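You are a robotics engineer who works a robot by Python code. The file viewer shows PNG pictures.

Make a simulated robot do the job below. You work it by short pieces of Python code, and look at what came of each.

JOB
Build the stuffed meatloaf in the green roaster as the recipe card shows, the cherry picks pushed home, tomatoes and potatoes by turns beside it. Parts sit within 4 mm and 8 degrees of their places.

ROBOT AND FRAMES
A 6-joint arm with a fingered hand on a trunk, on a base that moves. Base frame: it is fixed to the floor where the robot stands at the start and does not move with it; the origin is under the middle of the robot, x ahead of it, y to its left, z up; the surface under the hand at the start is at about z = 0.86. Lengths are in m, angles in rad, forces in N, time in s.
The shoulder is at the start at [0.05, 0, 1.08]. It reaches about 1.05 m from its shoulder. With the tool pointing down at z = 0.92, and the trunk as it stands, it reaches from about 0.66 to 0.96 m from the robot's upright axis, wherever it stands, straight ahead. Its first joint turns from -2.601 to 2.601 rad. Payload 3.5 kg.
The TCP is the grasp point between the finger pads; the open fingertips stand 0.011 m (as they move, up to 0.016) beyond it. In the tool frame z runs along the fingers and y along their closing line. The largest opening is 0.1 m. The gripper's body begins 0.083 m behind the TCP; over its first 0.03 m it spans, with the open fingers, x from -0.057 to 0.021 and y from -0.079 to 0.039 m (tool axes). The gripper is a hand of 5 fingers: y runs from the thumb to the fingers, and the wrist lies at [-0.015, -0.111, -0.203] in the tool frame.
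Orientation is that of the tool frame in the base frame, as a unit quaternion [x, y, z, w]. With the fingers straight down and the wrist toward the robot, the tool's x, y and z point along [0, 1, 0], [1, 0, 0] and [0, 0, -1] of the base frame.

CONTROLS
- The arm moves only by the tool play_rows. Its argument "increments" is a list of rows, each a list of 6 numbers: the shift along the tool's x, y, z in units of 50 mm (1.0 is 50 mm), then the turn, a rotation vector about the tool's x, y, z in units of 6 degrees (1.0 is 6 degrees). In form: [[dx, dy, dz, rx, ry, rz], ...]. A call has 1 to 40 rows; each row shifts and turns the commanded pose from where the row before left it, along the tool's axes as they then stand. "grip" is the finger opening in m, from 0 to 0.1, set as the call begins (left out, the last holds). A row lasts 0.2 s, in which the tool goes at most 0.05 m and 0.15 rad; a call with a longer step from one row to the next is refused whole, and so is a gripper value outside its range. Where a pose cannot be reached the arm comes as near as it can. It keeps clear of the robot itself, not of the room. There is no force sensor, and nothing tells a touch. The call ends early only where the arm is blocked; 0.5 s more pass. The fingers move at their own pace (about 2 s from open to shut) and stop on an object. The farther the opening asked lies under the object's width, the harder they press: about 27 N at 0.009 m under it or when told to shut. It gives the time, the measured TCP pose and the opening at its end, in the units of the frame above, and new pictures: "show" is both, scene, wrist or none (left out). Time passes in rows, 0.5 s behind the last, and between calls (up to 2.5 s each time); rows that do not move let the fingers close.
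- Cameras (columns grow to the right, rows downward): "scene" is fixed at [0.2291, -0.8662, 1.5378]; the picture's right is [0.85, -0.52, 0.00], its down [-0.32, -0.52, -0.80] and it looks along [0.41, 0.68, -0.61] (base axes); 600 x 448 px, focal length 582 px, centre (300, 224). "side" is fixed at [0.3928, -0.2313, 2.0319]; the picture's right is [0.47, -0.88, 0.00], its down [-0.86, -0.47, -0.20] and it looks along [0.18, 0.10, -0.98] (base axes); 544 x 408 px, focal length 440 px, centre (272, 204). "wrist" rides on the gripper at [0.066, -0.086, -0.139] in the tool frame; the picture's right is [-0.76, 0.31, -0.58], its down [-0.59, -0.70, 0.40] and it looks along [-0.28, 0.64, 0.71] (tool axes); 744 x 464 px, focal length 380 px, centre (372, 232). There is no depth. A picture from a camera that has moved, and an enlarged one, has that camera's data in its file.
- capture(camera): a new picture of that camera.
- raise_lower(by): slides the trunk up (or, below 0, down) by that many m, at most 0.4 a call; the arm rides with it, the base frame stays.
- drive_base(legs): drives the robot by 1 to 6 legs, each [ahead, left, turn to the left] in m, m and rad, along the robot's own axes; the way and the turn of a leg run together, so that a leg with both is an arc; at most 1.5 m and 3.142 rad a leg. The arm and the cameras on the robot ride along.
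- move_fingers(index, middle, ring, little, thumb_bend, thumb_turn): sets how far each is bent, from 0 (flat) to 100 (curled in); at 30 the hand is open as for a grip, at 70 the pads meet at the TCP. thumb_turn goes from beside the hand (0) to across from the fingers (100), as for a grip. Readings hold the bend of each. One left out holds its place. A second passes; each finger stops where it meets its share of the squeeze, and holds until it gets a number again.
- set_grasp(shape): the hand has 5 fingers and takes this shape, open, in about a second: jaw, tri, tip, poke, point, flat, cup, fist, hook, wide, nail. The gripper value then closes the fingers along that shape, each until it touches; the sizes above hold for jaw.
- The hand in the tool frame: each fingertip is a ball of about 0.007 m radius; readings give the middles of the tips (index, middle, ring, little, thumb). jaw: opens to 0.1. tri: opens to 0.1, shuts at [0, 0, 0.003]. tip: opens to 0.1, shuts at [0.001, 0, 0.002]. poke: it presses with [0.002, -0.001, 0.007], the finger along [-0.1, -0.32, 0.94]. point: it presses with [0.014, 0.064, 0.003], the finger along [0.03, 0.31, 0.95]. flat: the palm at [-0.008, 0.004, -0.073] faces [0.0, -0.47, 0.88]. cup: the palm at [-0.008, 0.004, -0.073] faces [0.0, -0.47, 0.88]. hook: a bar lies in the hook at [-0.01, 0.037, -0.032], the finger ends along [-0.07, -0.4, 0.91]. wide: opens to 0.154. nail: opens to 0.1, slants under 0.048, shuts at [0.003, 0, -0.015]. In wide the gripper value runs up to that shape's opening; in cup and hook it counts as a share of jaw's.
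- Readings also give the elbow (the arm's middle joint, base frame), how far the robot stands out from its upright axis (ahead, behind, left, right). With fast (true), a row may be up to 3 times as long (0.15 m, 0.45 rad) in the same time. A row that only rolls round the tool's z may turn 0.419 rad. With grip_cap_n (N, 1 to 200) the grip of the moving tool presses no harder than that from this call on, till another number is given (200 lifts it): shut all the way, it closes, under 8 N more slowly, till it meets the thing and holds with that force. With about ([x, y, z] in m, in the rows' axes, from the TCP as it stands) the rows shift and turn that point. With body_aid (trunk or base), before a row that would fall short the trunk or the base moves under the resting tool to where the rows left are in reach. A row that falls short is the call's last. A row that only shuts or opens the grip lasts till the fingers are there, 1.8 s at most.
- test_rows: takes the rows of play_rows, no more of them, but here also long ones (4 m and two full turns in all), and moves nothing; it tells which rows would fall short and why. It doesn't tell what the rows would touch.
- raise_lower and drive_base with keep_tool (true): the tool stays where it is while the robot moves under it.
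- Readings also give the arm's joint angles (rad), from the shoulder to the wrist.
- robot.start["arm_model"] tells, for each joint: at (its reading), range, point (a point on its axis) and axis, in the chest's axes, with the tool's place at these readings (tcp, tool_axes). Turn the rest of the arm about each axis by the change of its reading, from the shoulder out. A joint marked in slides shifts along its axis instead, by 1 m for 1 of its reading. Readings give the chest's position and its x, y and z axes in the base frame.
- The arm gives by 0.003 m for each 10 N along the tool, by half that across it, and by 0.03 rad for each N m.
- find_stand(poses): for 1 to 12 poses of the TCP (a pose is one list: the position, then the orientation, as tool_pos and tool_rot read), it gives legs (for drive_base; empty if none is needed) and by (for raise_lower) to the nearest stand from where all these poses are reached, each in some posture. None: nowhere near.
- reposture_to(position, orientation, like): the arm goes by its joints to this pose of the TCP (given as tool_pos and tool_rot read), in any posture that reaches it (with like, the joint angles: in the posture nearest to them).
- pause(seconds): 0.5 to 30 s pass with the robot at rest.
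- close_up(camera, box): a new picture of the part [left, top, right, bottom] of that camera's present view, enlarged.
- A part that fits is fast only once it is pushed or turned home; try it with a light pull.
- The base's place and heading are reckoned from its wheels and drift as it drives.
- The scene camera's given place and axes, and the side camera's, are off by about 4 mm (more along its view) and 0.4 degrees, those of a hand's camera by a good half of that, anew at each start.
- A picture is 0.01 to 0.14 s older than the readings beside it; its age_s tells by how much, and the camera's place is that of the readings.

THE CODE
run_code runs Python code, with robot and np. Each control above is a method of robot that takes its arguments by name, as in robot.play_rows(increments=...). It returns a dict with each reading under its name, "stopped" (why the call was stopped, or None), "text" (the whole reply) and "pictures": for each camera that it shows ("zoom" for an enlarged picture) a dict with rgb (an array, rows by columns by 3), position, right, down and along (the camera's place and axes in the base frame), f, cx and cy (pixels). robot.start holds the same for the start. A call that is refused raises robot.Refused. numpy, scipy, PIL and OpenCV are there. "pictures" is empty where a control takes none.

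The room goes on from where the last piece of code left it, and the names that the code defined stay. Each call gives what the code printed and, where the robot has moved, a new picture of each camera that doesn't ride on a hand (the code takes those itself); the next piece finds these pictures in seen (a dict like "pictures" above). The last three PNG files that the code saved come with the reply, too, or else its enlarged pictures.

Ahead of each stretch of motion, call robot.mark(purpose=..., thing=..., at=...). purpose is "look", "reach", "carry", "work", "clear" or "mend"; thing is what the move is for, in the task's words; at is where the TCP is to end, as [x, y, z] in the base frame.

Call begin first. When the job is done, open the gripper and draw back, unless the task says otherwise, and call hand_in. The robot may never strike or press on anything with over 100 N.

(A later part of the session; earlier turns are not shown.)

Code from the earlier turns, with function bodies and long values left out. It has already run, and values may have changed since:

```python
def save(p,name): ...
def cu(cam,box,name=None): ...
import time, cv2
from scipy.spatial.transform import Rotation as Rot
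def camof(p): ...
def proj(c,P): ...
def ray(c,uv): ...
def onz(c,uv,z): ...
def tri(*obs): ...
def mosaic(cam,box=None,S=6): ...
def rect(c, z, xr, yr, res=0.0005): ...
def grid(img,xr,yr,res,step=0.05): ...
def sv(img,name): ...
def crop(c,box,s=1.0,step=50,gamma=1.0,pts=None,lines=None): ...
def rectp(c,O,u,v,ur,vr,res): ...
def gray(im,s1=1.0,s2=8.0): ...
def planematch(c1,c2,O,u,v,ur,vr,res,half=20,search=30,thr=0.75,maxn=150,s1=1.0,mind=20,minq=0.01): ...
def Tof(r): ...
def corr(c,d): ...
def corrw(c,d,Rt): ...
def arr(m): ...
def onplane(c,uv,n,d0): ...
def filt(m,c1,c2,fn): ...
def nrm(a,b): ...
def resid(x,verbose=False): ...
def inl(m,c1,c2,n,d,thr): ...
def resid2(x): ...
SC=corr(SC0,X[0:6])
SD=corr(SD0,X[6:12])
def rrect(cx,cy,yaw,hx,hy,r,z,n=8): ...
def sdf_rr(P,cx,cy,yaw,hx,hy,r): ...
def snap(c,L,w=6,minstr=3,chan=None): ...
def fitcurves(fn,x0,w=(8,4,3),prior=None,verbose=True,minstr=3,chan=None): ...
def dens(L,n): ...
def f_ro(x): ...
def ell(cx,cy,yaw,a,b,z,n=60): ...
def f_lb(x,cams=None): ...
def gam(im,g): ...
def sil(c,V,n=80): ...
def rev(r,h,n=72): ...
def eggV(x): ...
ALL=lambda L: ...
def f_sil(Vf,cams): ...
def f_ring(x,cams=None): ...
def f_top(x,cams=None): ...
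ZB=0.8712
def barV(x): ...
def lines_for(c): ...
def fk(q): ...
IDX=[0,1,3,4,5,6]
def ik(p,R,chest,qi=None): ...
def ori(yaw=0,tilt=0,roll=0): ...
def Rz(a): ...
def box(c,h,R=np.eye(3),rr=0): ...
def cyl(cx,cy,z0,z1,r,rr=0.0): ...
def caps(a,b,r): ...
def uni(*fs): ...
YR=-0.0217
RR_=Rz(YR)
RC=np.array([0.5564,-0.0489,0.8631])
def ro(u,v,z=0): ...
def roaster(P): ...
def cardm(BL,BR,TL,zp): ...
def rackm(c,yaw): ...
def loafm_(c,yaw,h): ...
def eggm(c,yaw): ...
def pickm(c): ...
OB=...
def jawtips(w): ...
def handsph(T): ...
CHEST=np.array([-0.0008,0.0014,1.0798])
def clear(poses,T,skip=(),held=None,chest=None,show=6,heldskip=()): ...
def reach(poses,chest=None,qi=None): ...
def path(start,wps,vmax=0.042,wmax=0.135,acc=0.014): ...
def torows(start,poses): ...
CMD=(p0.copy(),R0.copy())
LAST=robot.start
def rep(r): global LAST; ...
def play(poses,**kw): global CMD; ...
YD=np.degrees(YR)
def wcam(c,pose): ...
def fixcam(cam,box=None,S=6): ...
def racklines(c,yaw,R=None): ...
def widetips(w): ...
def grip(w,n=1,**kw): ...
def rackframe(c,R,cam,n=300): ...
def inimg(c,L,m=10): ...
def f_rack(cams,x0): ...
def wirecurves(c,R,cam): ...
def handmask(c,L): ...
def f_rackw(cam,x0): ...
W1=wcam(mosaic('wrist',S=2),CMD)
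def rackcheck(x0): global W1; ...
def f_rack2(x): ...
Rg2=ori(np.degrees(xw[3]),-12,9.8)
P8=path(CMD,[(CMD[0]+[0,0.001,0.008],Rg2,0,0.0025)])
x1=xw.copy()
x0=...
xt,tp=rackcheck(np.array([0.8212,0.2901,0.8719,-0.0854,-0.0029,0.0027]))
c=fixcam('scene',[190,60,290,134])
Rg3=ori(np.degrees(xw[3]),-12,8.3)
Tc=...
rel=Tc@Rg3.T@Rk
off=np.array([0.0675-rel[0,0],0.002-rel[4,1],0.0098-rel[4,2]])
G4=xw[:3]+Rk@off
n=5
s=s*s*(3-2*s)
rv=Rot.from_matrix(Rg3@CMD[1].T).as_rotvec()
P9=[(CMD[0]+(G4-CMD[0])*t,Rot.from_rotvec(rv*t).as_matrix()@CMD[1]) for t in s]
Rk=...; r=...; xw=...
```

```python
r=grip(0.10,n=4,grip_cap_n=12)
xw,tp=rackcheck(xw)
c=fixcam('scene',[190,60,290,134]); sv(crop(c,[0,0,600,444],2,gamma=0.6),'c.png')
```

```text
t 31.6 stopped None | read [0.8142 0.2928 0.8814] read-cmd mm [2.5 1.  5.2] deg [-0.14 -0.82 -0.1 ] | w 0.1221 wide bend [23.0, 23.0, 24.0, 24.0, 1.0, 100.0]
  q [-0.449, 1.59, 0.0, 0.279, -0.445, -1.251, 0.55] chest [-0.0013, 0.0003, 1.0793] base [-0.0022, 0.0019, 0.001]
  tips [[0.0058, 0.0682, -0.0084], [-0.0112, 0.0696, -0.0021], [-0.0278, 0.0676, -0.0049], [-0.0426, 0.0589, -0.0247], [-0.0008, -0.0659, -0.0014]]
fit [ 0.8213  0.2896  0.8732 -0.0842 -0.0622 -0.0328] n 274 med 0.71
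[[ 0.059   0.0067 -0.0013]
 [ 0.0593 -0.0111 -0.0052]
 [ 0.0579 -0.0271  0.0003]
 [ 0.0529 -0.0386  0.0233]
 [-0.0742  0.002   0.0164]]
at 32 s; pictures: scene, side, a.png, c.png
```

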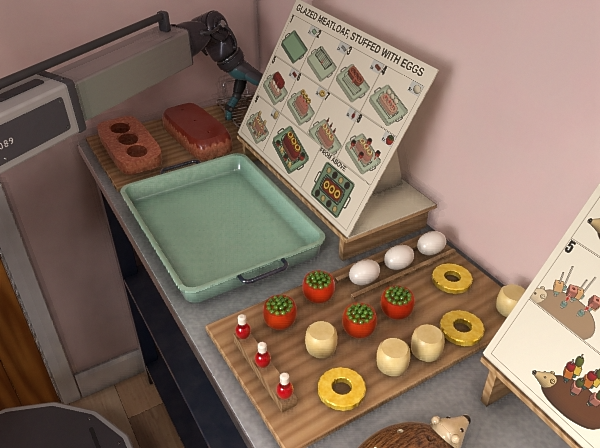

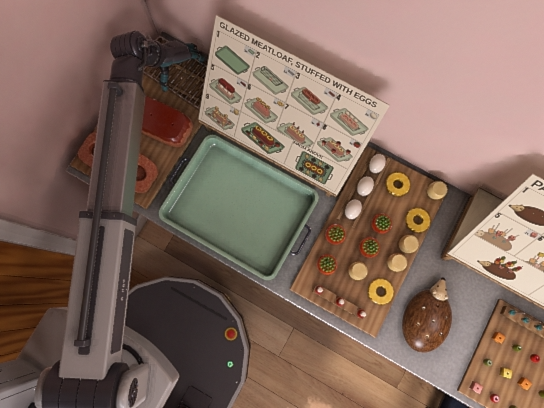

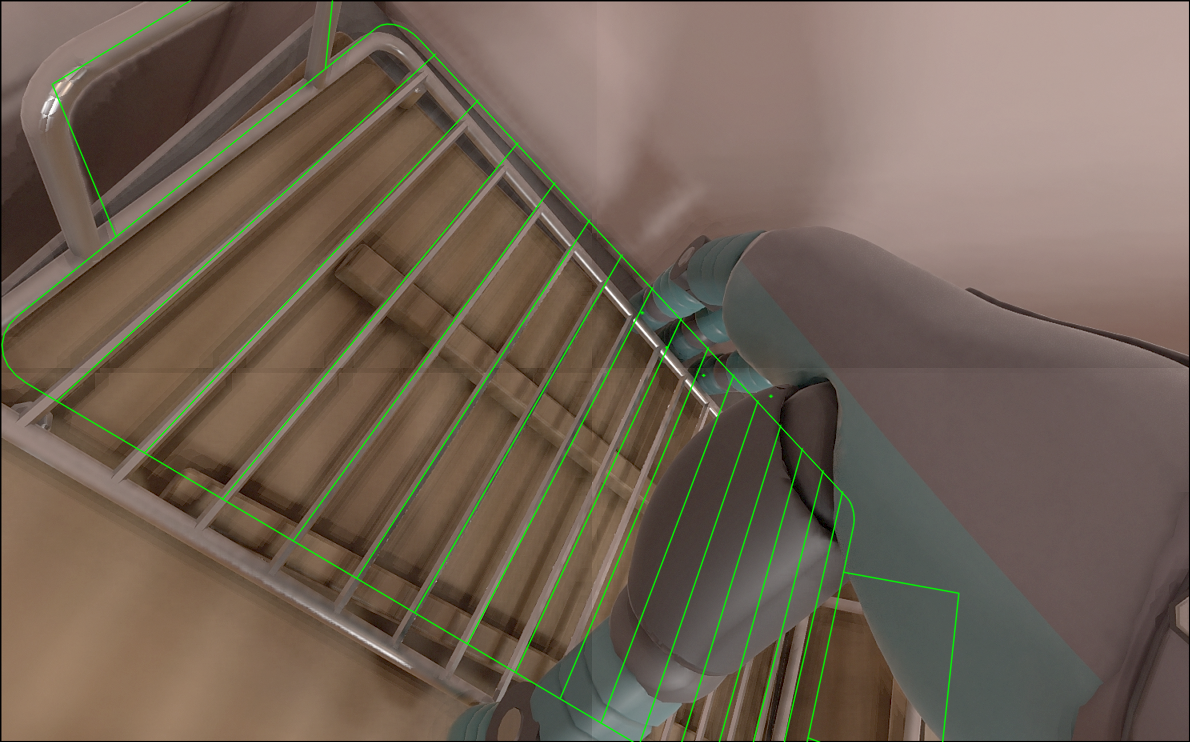

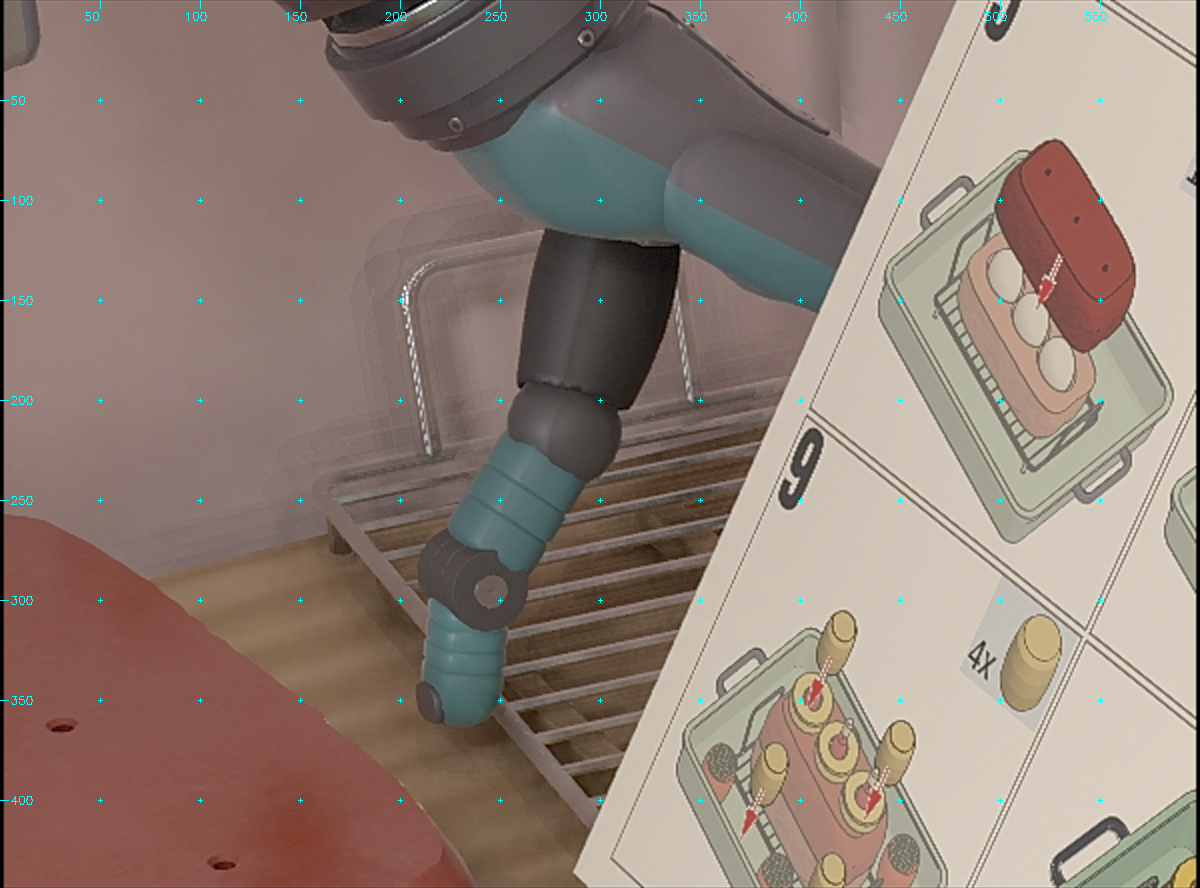

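```python
def rackfit(x0,pose,starts=((0,0,0),)):
    global W1
    W1=wcam(mosaic('wrist',S=2),pose); best=None
    for d in starts:
        xs=np.array(x0,float); xs[:3]+=d
        xx=fitcurves(f_rackw(W1,xs),xs,w=(8,6,4,3,2),minstr=1.5,verbose=False)
        sc_=0
        for c,L,m in f_rackw(W1,xs)(xx):
            e,nn,ok=snap(c,L,3,1.5); sc_+=((np.abs(((proj(c,L)-e)*nn).sum(1))<0.7)&ok&m).sum()
        if best is None or sc_>best[0]: best=(sc_,xx)
    xx=best[1]; print('rack',xx.round(4),'score',best[0])
    R=Rz(xx[3])@Rot.from_rotvec([xx[4],xx[5],0]).as_matrix()
    tp=pose[0]+np.array(LAST['fingertips'])@pose[1].T; print(((tp-xx[:3])@R).round(4))
    sv(crop(W1,[0,0,1488,928],0.8,step=0,gamma=0.55,lines=racklines(xx[:3],xx[3],R),pts=tp),'a.png')
    return xx,R
ST=[(dx,dy,dz) for dx in(-0.003,0,0.003) for dy in (0,) for dz in(-0.003,0,0.003)]
xw,Rk=rackfit([0.815,0.2905,0.8715,-0.085,0,0],Tof(LAST),ST)
```

```text
rack [ 0.8147  0.2914  0.8741 -0.1061 -0.0046 -0.0034] score 355
[[ 0.068   0.008   0.0054]
 [ 0.0688 -0.01    0.0026]
 [ 0.0675 -0.0256  0.009 ]
 [ 0.0617 -0.036   0.0323]
 [-0.0658  0.0015  0.0174]]
at 32 s; pictures: a.png
```

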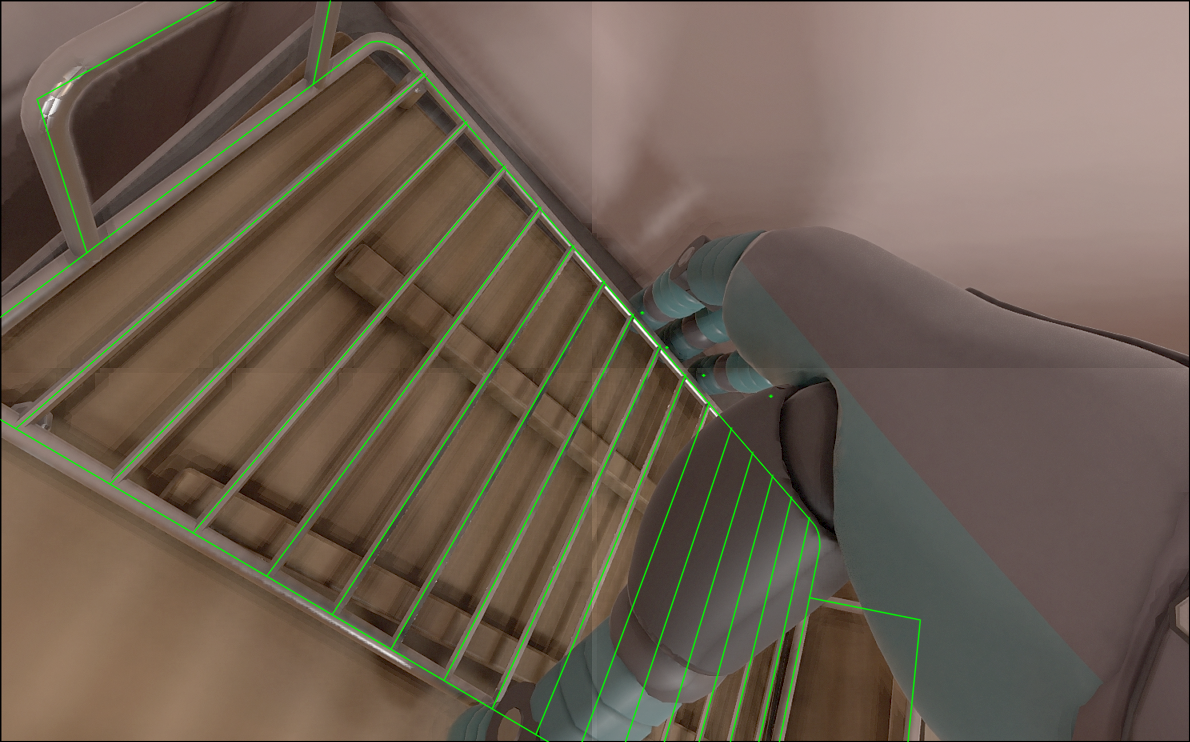

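```python
xw=np.array([0.814,0.291,0.8717,-0.10,0,0]); Rk=Rz(xw[3])
Rg4=ori(np.degrees(xw[3]),-18,1.0)
Tc=np.array([[0.006,0.0655,-0.0071],[-0.011,0.0655,-0.0003],[-0.028,0.0635,-0.0037],[-0.044,0.057,-0.024],[-0.0005,-0.0695,-0.0026]])
rel=Tc@Rg4.T@Rk
off=np.array([0.0672-rel[0,0],0.002-rel[4,1],0.0092-rel[4,2]]); print((rel+off).round(4))
G5=xw[:3]+Rk@off; print(G5,CMD[0])
OB['rack']=rackm([xw[0],xw[1],ZB],xw[3])
n=7; s=np.clip((np.arange(1,n+1)-1)/(n-1),0,1); s=s*s*(3-2*s); rv=Rot.from_matrix(Rg4@CMD[1].T).as_rotvec()
P10=[(CMD[0]+(G5-CMD[0])*t+[0,0,0.002*4*t*(1-t)],Rot.from_rotvec(rv*t).as_matrix()@CMD[1]) for t in s]
print(clear(P10,widetips(0.133)))
r=play(P10,grip=0.132)
xw,Rk=rackfit(xw,CMD,ST)
print('to-be',((CMD[0]+Tc@CMD[1].T-xw[:3])@Rk).round(4))
```

```text
[[ 0.0672  0.0088  0.0092]
 [ 0.0671 -0.0094  0.008 ]
 [ 0.0651 -0.0245  0.0165]
 [ 0.059  -0.0334  0.0409]
 [-0.0679  0.002   0.0092]]
[0.81570766 0.29213256 0.87711954] [0.81172512 0.29179045 0.87616724]
boardL -1.8 (mf@0); rack 1.2 (mf@0); wallL 4.6 (cam@6); counter 7.2 (mf@0); wall 14.1 (ff@6); loafT 25.2 (th@0)
t 34.3 stopped None | read [0.8169 0.2912 0.8787] read-cmd mm [ 1.2 -0.9  1.6] deg [-0.06 -0.19 -0.07] | w 0.1325 wide bend [21.0, 21.0, 19.0, 9.0, 0.0, 100.0]
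  q [-0.485, 1.569, 0.0, 0.271, -0.607, -1.208, 0.6] chest [-0.0008, 0.0006, 1.0792] base [-0.0022, 0.0019, 0.001]
  tips [[0.0056, 0.0713, -0.0109], [-0.0113, 0.0735, -0.0069], [-0.0267, 0.0734, -0.0102], [-0.0442, 0.068, -0.0325], [0.0, -0.0753, -0.0053]]
rack [ 0.8127  0.2914  0.8712 -0.1054 -0.004   0.0021] score 363
[[ 0.0743  0.0097  0.0135]
 [ 0.0765 -0.0076  0.0149]
 [ 0.0765 -0.0213  0.0227]
 [ 0.0715 -0.0311  0.0494]
 [-0.0723  0.0026  0.012 ]]
to-be [[ 0.0685  0.0089  0.0099]
 [ 0.0684 -0.0094  0.0086]
 [ 0.0666 -0.0245  0.0171]
 [ 0.0604 -0.0335  0.0414]
 [-0.0666  0.0013  0.0095]]
at 34 s; pictures: scene, side, a.png
```

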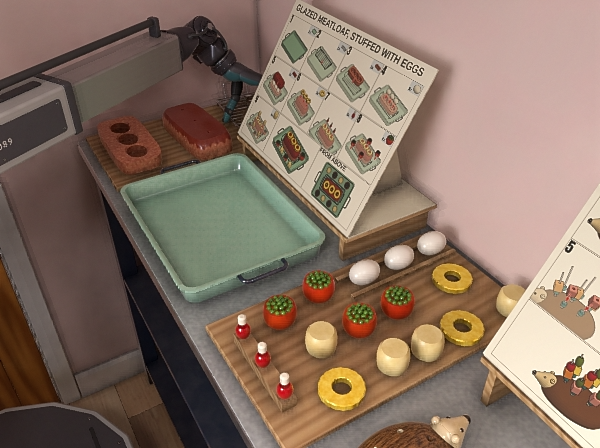

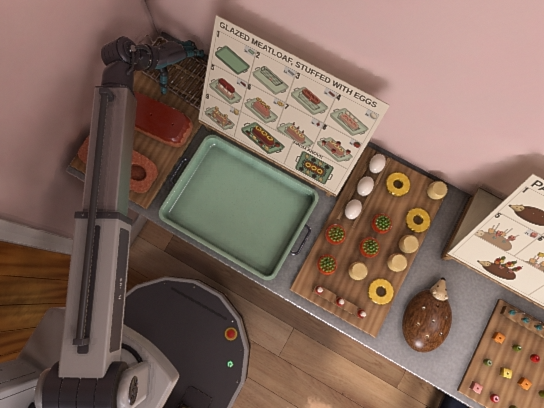

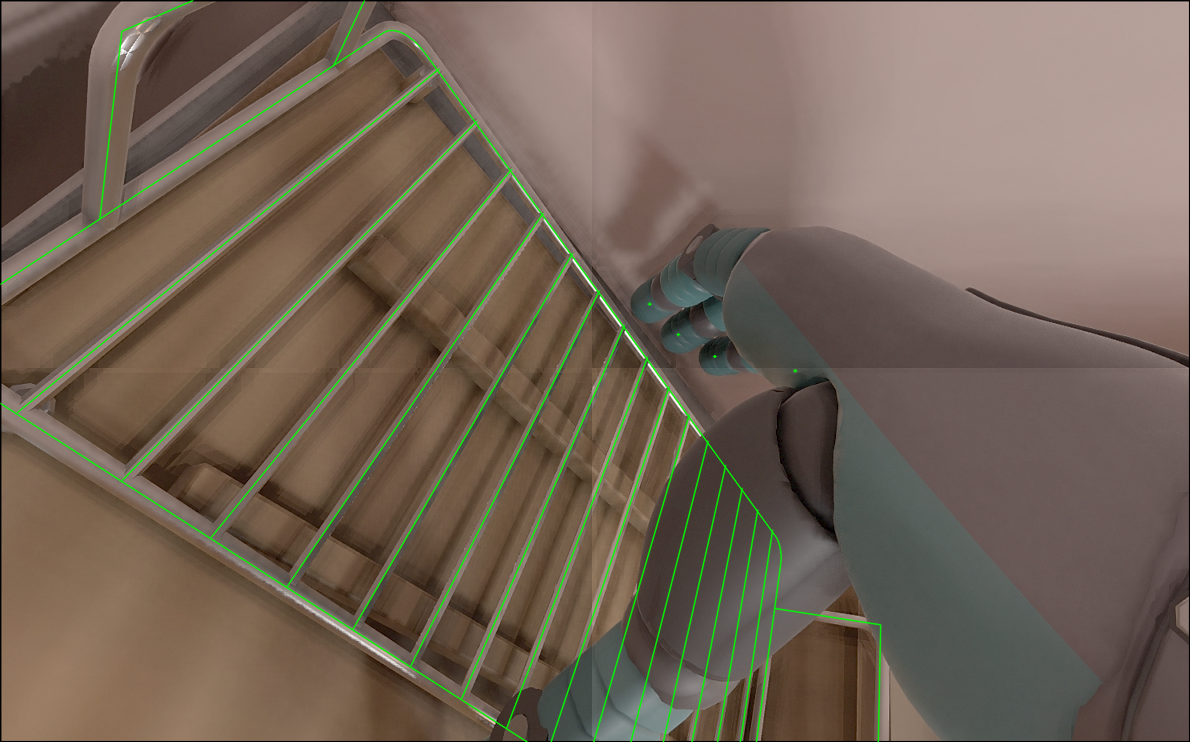

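```python
r=grip(0.111,n=3,grip_cap_n=20)
xw,Rk=rackfit(xw+[0.001,0,0,0,0,0],CMD,ST)
c=fixcam('scene',[190,60,290,134]); sv(crop(c,[0,0,600,444],2,gamma=0.6),'c.png')
```

```text
t 35.8 stopped None | read [0.8151 0.2905 0.8786] read-cmd mm [-0.6 -1.6  1.5] deg [-0.17 -0.57  0.07] | w 0.1128 wide bend [25.0, 26.0, 28.0, 30.0, 0.0, 100.0]
  q [-0.485, 1.569, 0.0, 0.269, -0.613, -1.204, 0.6] chest [-0.001, 0.0005, 1.0792] base [-0.0022, 0.0019, 0.001]
  tips [[0.006, 0.0647, -0.0052], [-0.0102, 0.0627, 0.0001], [-0.0283, 0.0611, -0.0014], [-0.0439, 0.0541, -0.0213], [0.0016, -0.0667, -0.0006]]
rack [ 0.8142  0.2911  0.8702 -0.1201 -0.0032  0.0079] score 361
[[ 0.0659  0.0094  0.0095]
 [ 0.0642 -0.0076  0.0094]
 [ 0.0629 -0.0244  0.0164]
 [ 0.0562 -0.0333  0.0402]
 [-0.0654  0.0019  0.0076]]
at 36 s; pictures: scene, side, a.png, c.png
```

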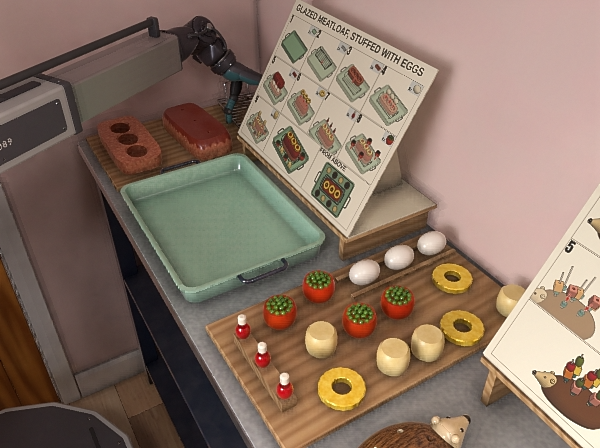

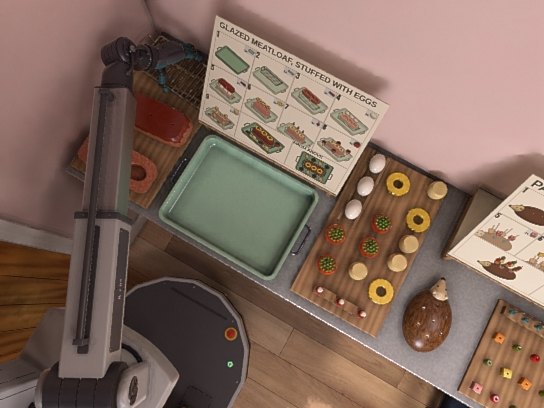

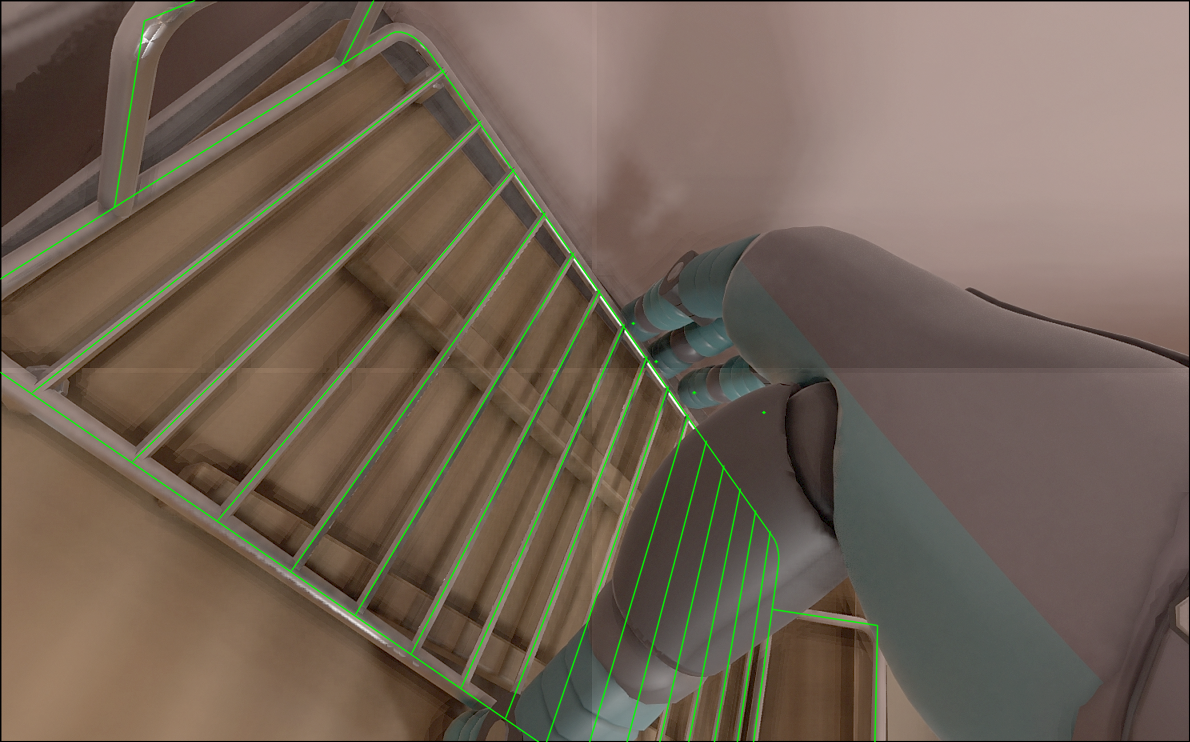

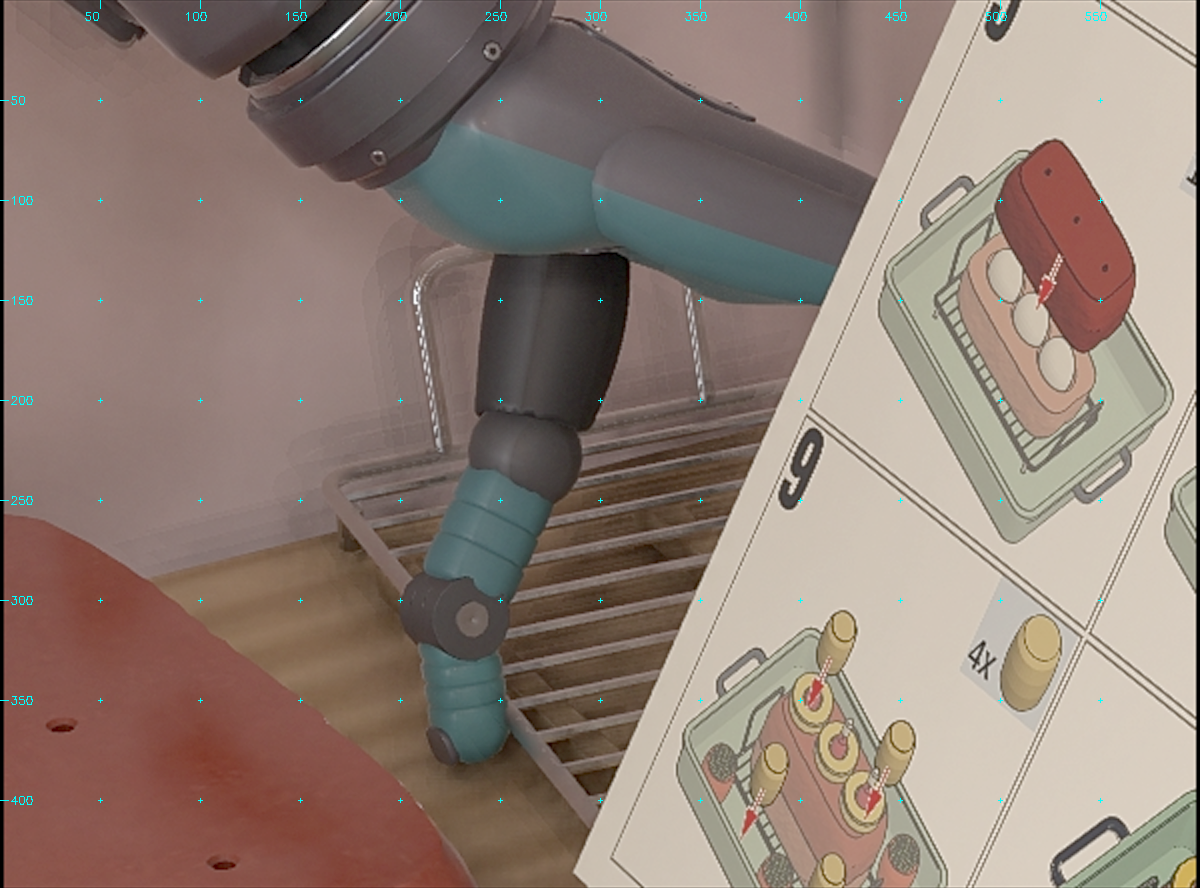

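```python
P11=[CMD]*2+path(CMD,[(CMD[0]+[0,0.001,0.010],Rg4,0,0.003)])
r=play(P11,grip=0.108)
xw0=xw.copy()
xw,Rk=rackfit(xw0,CMD,[(0,0,dz) for dz in (0,0.003,0.006,0.009,0.012)])
c=fixcam('scene',[190,60,290,134]); sv(crop(c,[0,0,600,444],2,gamma=0.6),'c.png')
```

```text
t 37.5 stopped None | read [0.8164 0.2937 0.8876] read-cmd mm [0.7 0.6 0.5] deg [-0.07 -0.02 -0.02] | w 0.1113 wide bend [26.0, 26.0, 29.0, 30.0, 2.0, 99.0]
  q [-0.487, 1.581, 0.0, 0.271, -0.606, -1.22, 0.593] chest [-0.0007, 0.0007, 1.0792] base [-0.0022, 0.0019, 0.001]
  tips [[0.0061, 0.0641, -0.0045], [-0.0106, 0.0631, 0.0014], [-0.0264, 0.0596, -0.0011], [-0.0439, 0.0541, -0.0213], [0.0001, -0.0667, -0.0009]]
rack [ 0.8147  0.2918  0.879  -0.1164  0.0097  0.0251] score 281
[[ 0.0647  0.0094  0.011 ]
 [ 0.0639 -0.0083  0.0107]
 [ 0.0605 -0.0225  0.0181]
 [ 0.0549 -0.0327  0.0428]
 [-0.066   0.0012  0.0084]]
at 37 s; pictures: scene, side, a.png, c.png
```

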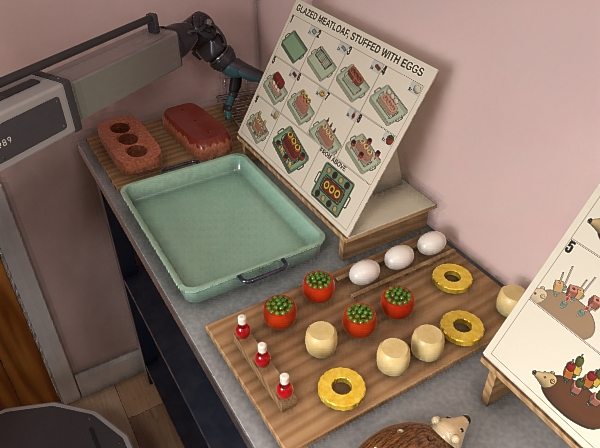

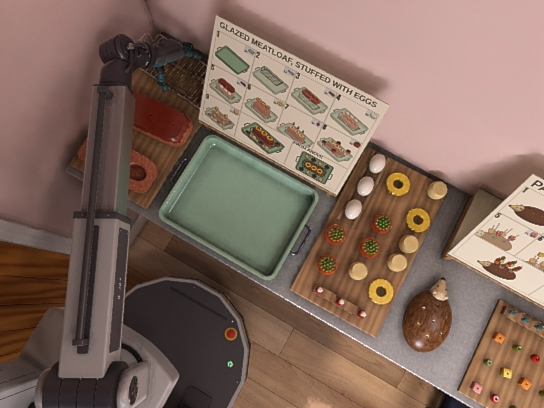

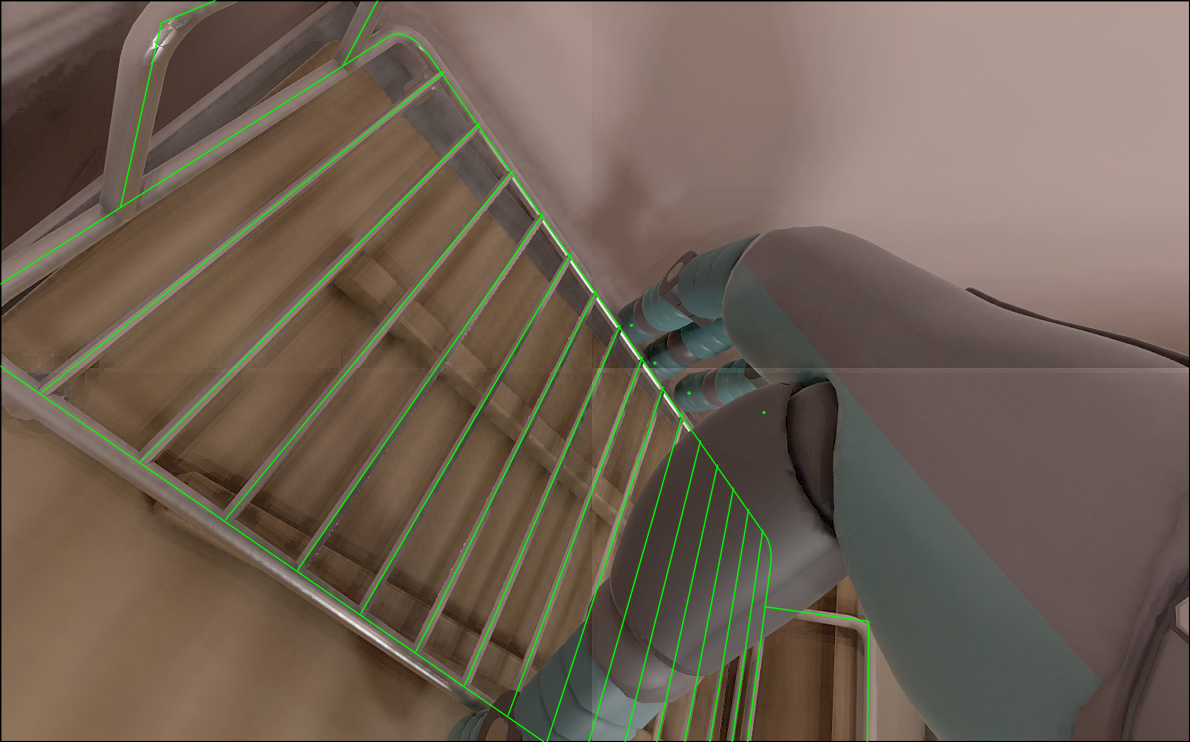

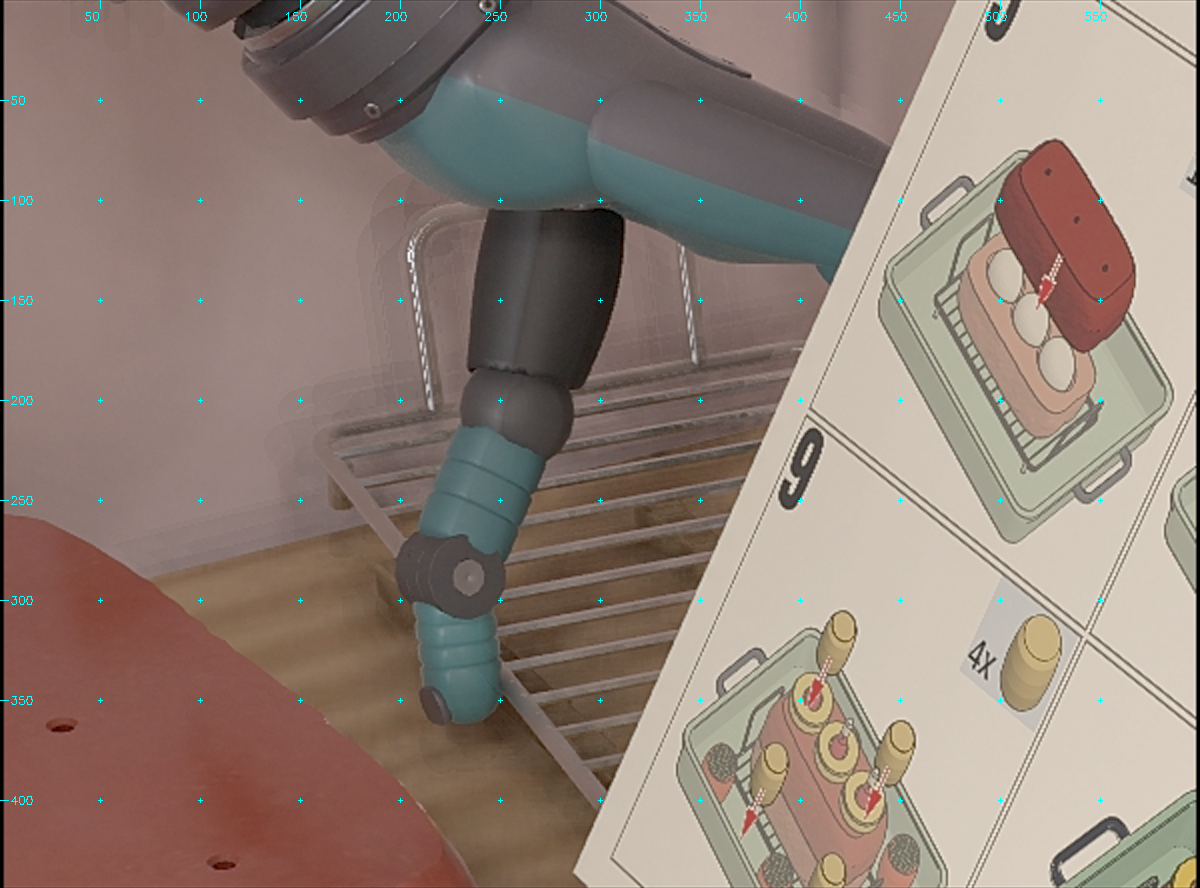

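```python
def wz(box): return camof(cu('wrist',box))
bx=[330,120,454,280]
A=wz(bx); A2=wz([0,0,372,232])
r=robot.pause(seconds=2); rep(r)
B=wz(bx); B2=wz([0,0,372,232])
def flow(A,B,pts,h=30):
    ga=gray(A['rgb']);gb=gray(B['rgb']); o=[]
    for x,y in pts:
        R=cv2.matchTemplate(gb[y-h-25:y+h+25,x-h-25:x+h+25],ga[y-h:y+h,x-h:x+h],cv2.TM_CCOEFF_NORMED); j,i=np.unravel_index(R.argmax(),R.shape)
        dx=dy=0
        if 0<i<50 and 0<j<50:
            dx=0.5*(R[j,i-1]-R[j,i+1])/(R[j,i-1]+R[j,i+1]-2*R[j,i]); dy=0.5*(R[j-1,i]-R[j+1,i])/(R[j-1,i]+R[j+1,i]-2*R[j,i])
        o.append((round(float(i-25+dx),2),round(float(j-25+dy),2),round(float(R.max()),2)))
    return o
print(A['f'],flow(A,B,[(300,135),(345,200),(385,265),(420,320)]))
print(A2['f'],flow(A2,B2,[(520,65),(150,255),(600,160)]))
sv(np.hstack([gam(A['rgb'][:,190:560],0.55),gam(B['rgb'][:,190:560],0.55)]),'a.png')
```

```text
t 39.5 stopped None | read [0.8165 0.2937 0.8876] read-cmd mm [0.8 0.6 0.5] deg [-0.07 -0.02 -0.02] | w 0.1118 wide bend [25.0, 26.0, 29.0, 30.0, 2.0, 99.0]
  q [-0.487, 1.581, 0.0, 0.271, -0.606, -1.218, 0.593] chest [-0.0007, 0.0007, 1.0792] base [-0.0022, 0.0019, 0.001]
  tips [[0.0061, 0.0641, -0.0045], [-0.0107, 0.0643, 0.0009], [-0.0273, 0.0596, -0.0001], [-0.0439, 0.0541, -0.0213], [0.0004, -0.065, -0.0009]]
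1101.6 [(0.07, -4.02, 0.99), (-0.2, -2.74, 0.99), (-0.96, -2.88, 0.99), (-1.7, -3.33, 0.98)]
759.7 [(2.07, -5.17, 0.87), (3.51, -6.15, 0.9), (1.59, -3.68, 0.93)]
at 39 s; pictures: scene, side, a.png
```

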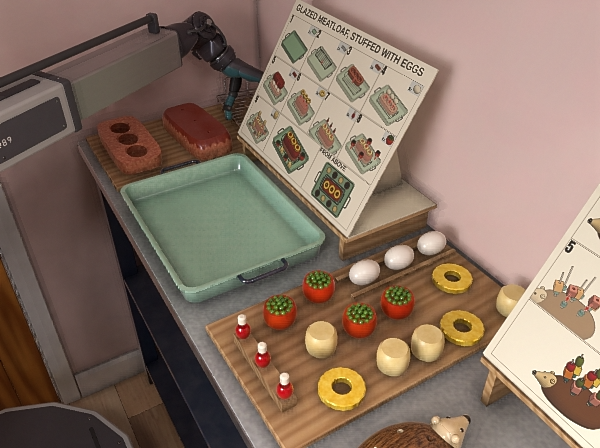

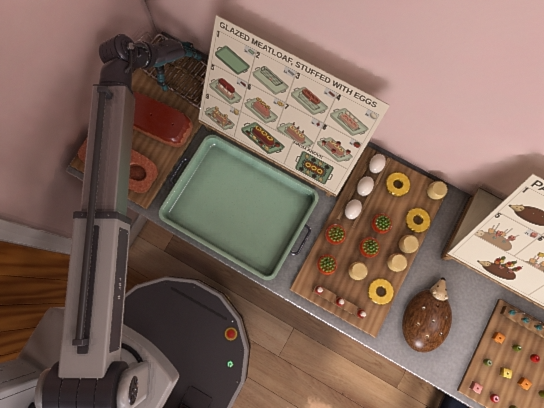

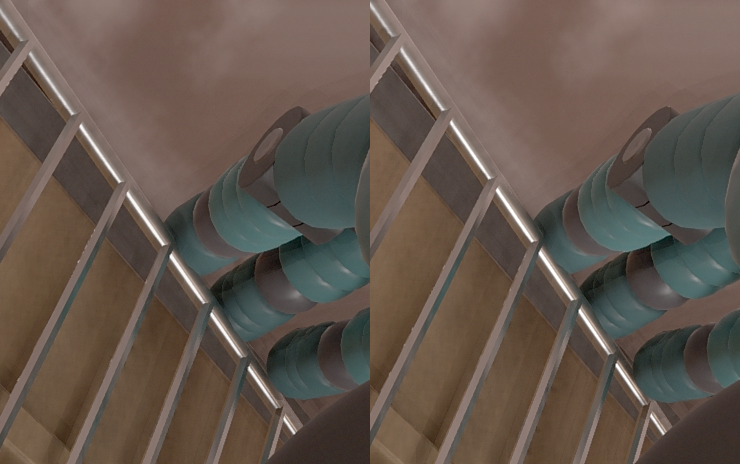

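```python
xw,Rk=rackfit(xw,CMD,[(0,0,dz) for dz in (-0.002,0,0.002)]+[(0.002,0,0)])
# wall corner
a=ray(SC,np.array([1100+822/1.8,150+60/1.8])); b1=ray(SD,np.array([600+455/1.5,60+30/1.5])); b2=ray(SD,np.array([600+510/1.5,60+170/1.5]))
nb=np.cross(b1,b2); t=((SD['pos']-SC['pos'])@nb)/(a@nb); print('corner',SC['pos']+t*a)
for b in (b1,b2):
    A_=np.c_[a[:2],-b[:2]]; s_=np.linalg.solve(A_,(SD['pos']-SC['pos'])[:2]); print((SC['pos']+s_[0]*a)[:2])
HO=(CMD[1].T@(xw[:3]-CMD[0]),CMD[1].T@Rk)   # held object in tool frame
def tool_for(c,R): 
    Rt=R@HO[1].T; return np.array(c)-Rt@HO[0],Rt
rp=np.vstack([dens(l,30) for l in racklines([0,0,0],0)]+[np.array([[sx*0.055,sy*0.102,0.002] for sx in(1,-1) for sy in(1,-1)])])
HELD=HO[0]+rp@HO[1].T
OB.pop('rack',None); OB['boardL']=box([0.657,0.28,0.865],[0.225,0.125,0.0062],RR_)
w1=tool_for([0.812,0.298,0.955],Rz(-0.05)); w2=tool_for([0.64,0.296,0.965],RR_); w3=tool_for([0.6164,0.21,0.94],RR_)
P12=path(CMD,[(*w1,0.03,0.016),(*w2,0.04,0.03),(*w3,0,0.03)],acc=0.007)
T=np.array(LAST['fingertips']); print(len(P12),clear(P12,T,held=HELD)); print(reach(P12))
drv=[(P12[-1][0]+np.array([-0.06,-0.25,0])*t,P12[-1][1]) for t in np.linspace(0,1,12)]
print(clear(drv,T,held=HELD))
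ch=CHEST+[-0.06,-0.25,0]
for nm,p,R in [('rack',*tool_for(RC,RR_)),('loafT',[0.6586,0.2817,0.89],ori(3,-10)),('loafB',[0.504,0.294,0.89],ori(YD,-10)),('loaf pl',[0.556,-0.049,0.895],ori(YD,-10)),('egg3',[0.837,-0.32,0.895],ori(90,-22)),('egg pl',[0.555,-0.109,0.922],ori(YD,-20)),('ring pl',[0.555,-0.115,0.965],ori(YD,-12)),('pot4',[0.8465,-0.493,0.893],ori(-20,-10)),('pick',[0.462,-0.334,0.925],ori(80)),('pickpl',[0.555,-0.115,0.99],ori(0))]:
    print(nm,ik(np.array(p),R,ch)[IDX].round(3))
```

```text
rack [ 0.8145  0.2923  0.8788 -0.1131  0.0236  0.0207] score 337
[[ 0.065   0.0089  0.0108]
 [ 0.0653 -0.0088  0.0113]
 [ 0.0607 -0.0241  0.0177]
 [ 0.0552 -0.0328  0.0432]
 [-0.0641  0.0013  0.0088]]
corner [0.9162541  0.43693364 1.02663642]
[0.92056175 0.44512972]
[0.92374022 0.45117732]
17 wallL 0.9 (cam@4); H:card 6.1 (held@0); H:boardL 10.8 (held@0); boardL 14.7 (th@0); H:wallL 16.8 (held@5); wall 22.3 (ff@0)
qmin [-0.61  1.59  0.05 -0.62 -1.34  0.48] qmax [-0.49  1.71  0.27 -0.6  -1.22  0.59] dq [0.03 0.02 0.03 0.01 0.02 0.02]
H:loafT 28.8 (held@0); loafT 30.6 (ff@0); card 33.5 (mf@1); loafB 34.2 (th@1); H:loafB 34.8 (held@4); H:card 35.4 (held@0)
rack [-0.511  1.547  0.043 -0.624 -1.15   0.557]
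loafT [-0.775  1.587  0.299 -0.566 -1.216  0.764]
loafB [-0.951  1.589  0.215 -0.63  -1.359  0.978]
loaf pl [-0.455  1.605  0.027 -0.463 -1.111  0.521]
egg3 [ 0.228  1.582  0.326  0.722 -1.423 -1.98 ]
egg pl [-0.41   1.647  0.018 -0.57  -1.187  0.406]
ring pl [-0.346  1.748  0.011 -0.41  -1.207  0.338]
pot4 [ 0.241  1.591  0.302 -0.249 -0.967  0.125]
pick [ 0.399  1.665  0.03   0.643 -1.78  -1.694]
pickpl [-0.257  1.807  0.003 -0.167 -1.182  0.27 ]
at 39 s; pictures: a.png
```

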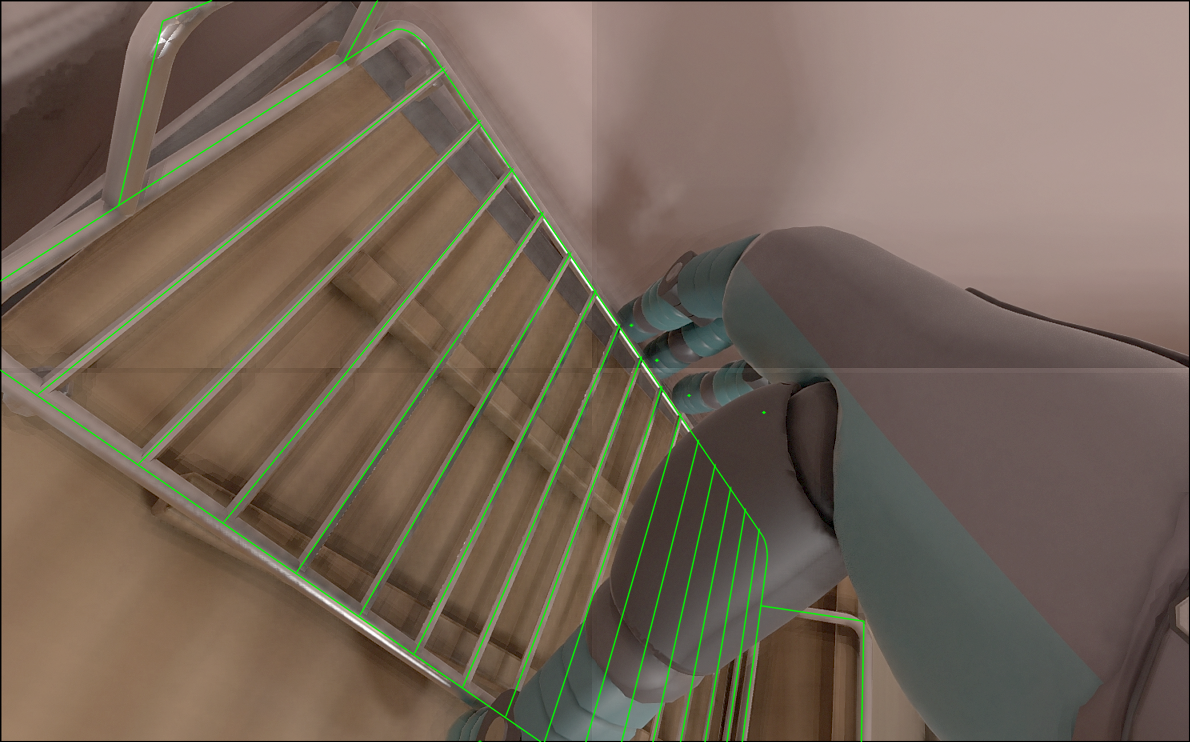

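```python
w1=tool_for([0.812,0.2945,0.955],Rz(-0.05)); w2=tool_for([0.64,0.294,0.965],RR_); w3=tool_for([0.6164,0.203,0.945],RR_)
P12=path(CMD,[(*w1,0.03,0.016),(*w2,0.04,0.03),(*w3,0,0.03)],acc=0.007)
print(len(P12),clear(P12,T,held=HELD))
robot.mark(purpose='carry',thing='rack',at=[0.558,-0.048,0.869])
r=play(P12)
x0=np.r_[CMD[0]+CMD[1]@HO[0],YR,0,0]
xw,Rk=rackfit(x0,CMD,[(0,0,dz) for dz in (-0.003,0,0.003)])
```

```text
18 wallL 3.6 (cam@2); H:card 5.8 (held@0); H:boardL 10.4 (held@0); boardL 14.3 (th@0); H:wallL 20.0 (held@4); H:counter 22.2 (held@0)
t 43.4 stopped None | read [0.6185 0.2042 0.9558] read-cmd mm [1.1 0.1 2.5] deg [-0.09 -0.18 -0.11] | w 0.1109 wide bend [25.0, 26.0, 28.0, 30.0, 3.0, 99.0]
  q [-0.513, 1.705, 0.0, 0.051, -0.592, -1.283, 0.461] chest [-0.0012, 0.0004, 1.0792] base [-0.0022, 0.0019, 0.001]
  tips [[0.0061, 0.0641, -0.0045], [-0.0107, 0.0643, 0.0009], [-0.0273, 0.0596, -0.0001], [-0.0439, 0.0541, -0.0213], [0.0, -0.0666, -0.0008]]
rack [ 0.6161  0.203   0.9446 -0.0241  0.0032  0.002 ] score 308
[[ 0.0652  0.0091  0.0113]
 [ 0.0656 -0.0086  0.0118]
 [ 0.061  -0.0239  0.0183]
 [ 0.0555 -0.0325  0.0438]
 [-0.0654  0.0008  0.009 ]]
at 43 s; pictures: scene, side, a.png
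```

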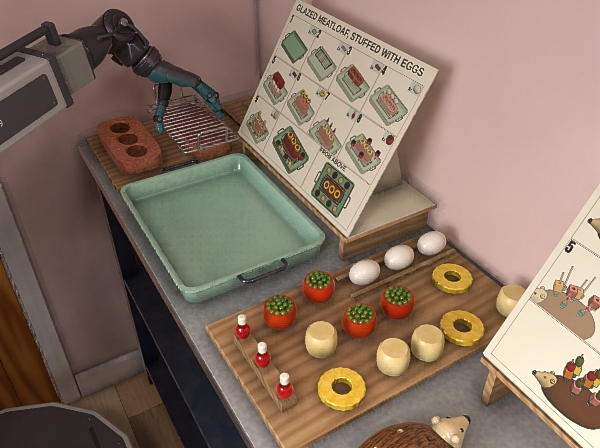

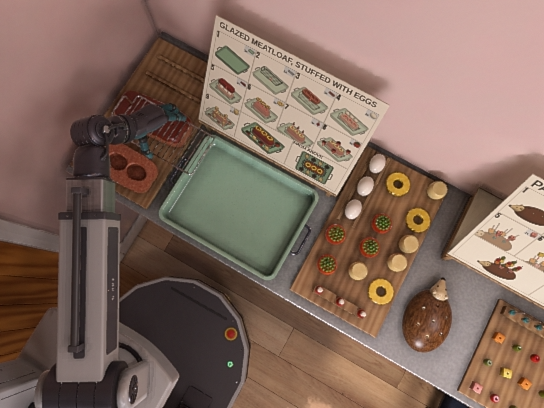

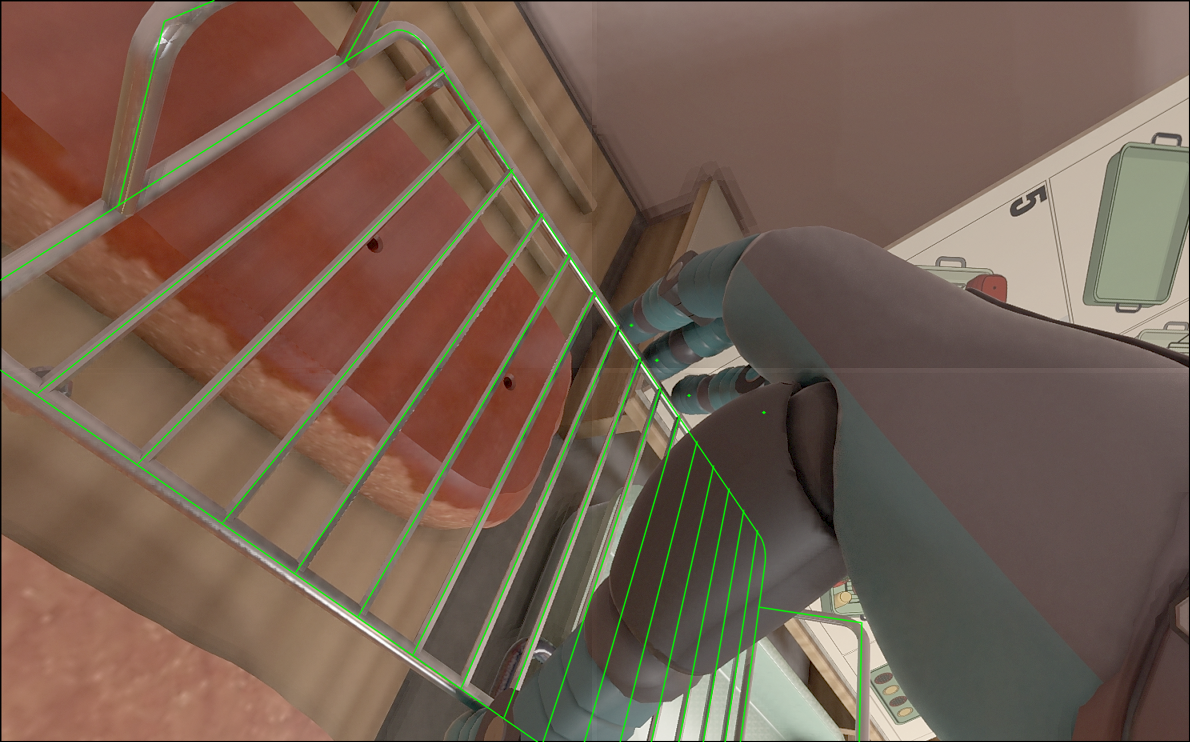

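```python
b0=np.array(LAST['robot x, y, heading'])
r=robot.drive_base(legs=[[-0.06,-0.25,0.0]])
b1=np.array(r['robot x, y, heading']); print(r['text'])
def planar(pose,b0,b1):
    Rd=Rz(b1[2]-b0[2]); return (Rd@(pose[0]-[b0[0],b0[1],0])+[b1[0],b1[1],0],Rd@pose[1])
CMD=planar(CMD,b0,b1); rep(r)
x0=np.r_[CMD[0]+CMD[1]@HO[0],YR,0,0]
xw,Rk=rackfit(x0,CMD,[(0,0,dz) for dz in (-0.003,0,0.003)])
SD2=fixcam('side',[150,120,330,290]); SC2=fixcam('scene',[110,60,340,310])
sv(crop(SD2,[0,0,1080,1020],1.1,step=100,lines=racklines(xw[:3],0,Rk)[:1]),'b.png')
sv(crop(SC2,[0,0,1380,1500],0.8,step=100,lines=racklines(xw[:3],0,Rk)[:1]),'c.png')
```

```text
t: 45.5
tool_pos: [0.5577, -0.0459, 0.9557]
tool_rot: [0.7, 0.694, -0.119, 0.121]
grip_width: 0.1121
shape: wide
bend: [26.0, 27.0, 28.0, 30.0, 3.0, 99.0]
fingertips: [[0.0057, 0.0624, -0.0043], [-0.0115, 0.0632, 0.0009], [-0.0269, 0.06, -0.0005], [-0.0439, 0.0541, -0.0213], [0.0002, -0.0663, -0.0004]]
joint angles: [-0.515, 1.705, 0.0, 0.051, -0.593, -1.283, 0.463]
elbow: [0.3591, -0.0432, 1.1358]
trunk travel left (down, up): [-0.575, 0.135]
robot x, y, heading: [-0.0611, -0.2537, 0.006]
stands out: [0.693, 0.335, 0.34, 0.316]
chest position: [-0.0601, -0.2524, 1.0808]
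chest axes: [[1.0, 0.0057, 0.0008], [-0.0057, 1.0, -0.0012], [-0.0008, 0.0011, 1.0]]
t 45.5 stopped None | read [ 0.5577 -0.0459  0.9557] read-cmd mm [0.3 2.5 2.4] deg [-0.17 -0.02  0.07] | w 0.1121 wide bend [26.0, 27.0, 28.0, 30.0, 3.0, 99.0]
  q [-0.515, 1.705, 0.0, 0.051, -0.593, -1.283, 0.463] chest [-0.0601, -0.2524, 1.0808] base [-0.0611, -0.2537, 0.006]
  tips [[0.0057, 0.0624, -0.0043], [-0.0115, 0.0632, 0.0009], [-0.0269, 0.06, -0.0005], [-0.0439, 0.0541, -0.0213], [0.0002, -0.0663, -0.0004]]
rack [ 0.5566 -0.05    0.9445 -0.0211 -0.0338  0.0143] score 292
[[ 0.063   0.0088  0.0124]
 [ 0.064  -0.0092  0.0126]
 [ 0.0609 -0.0235  0.0185]
 [ 0.0546 -0.0336  0.0433]
 [-0.0656  0.0009  0.0079]]
at 46 s; pictures: scene, side, a.png, b.png, c.png
```

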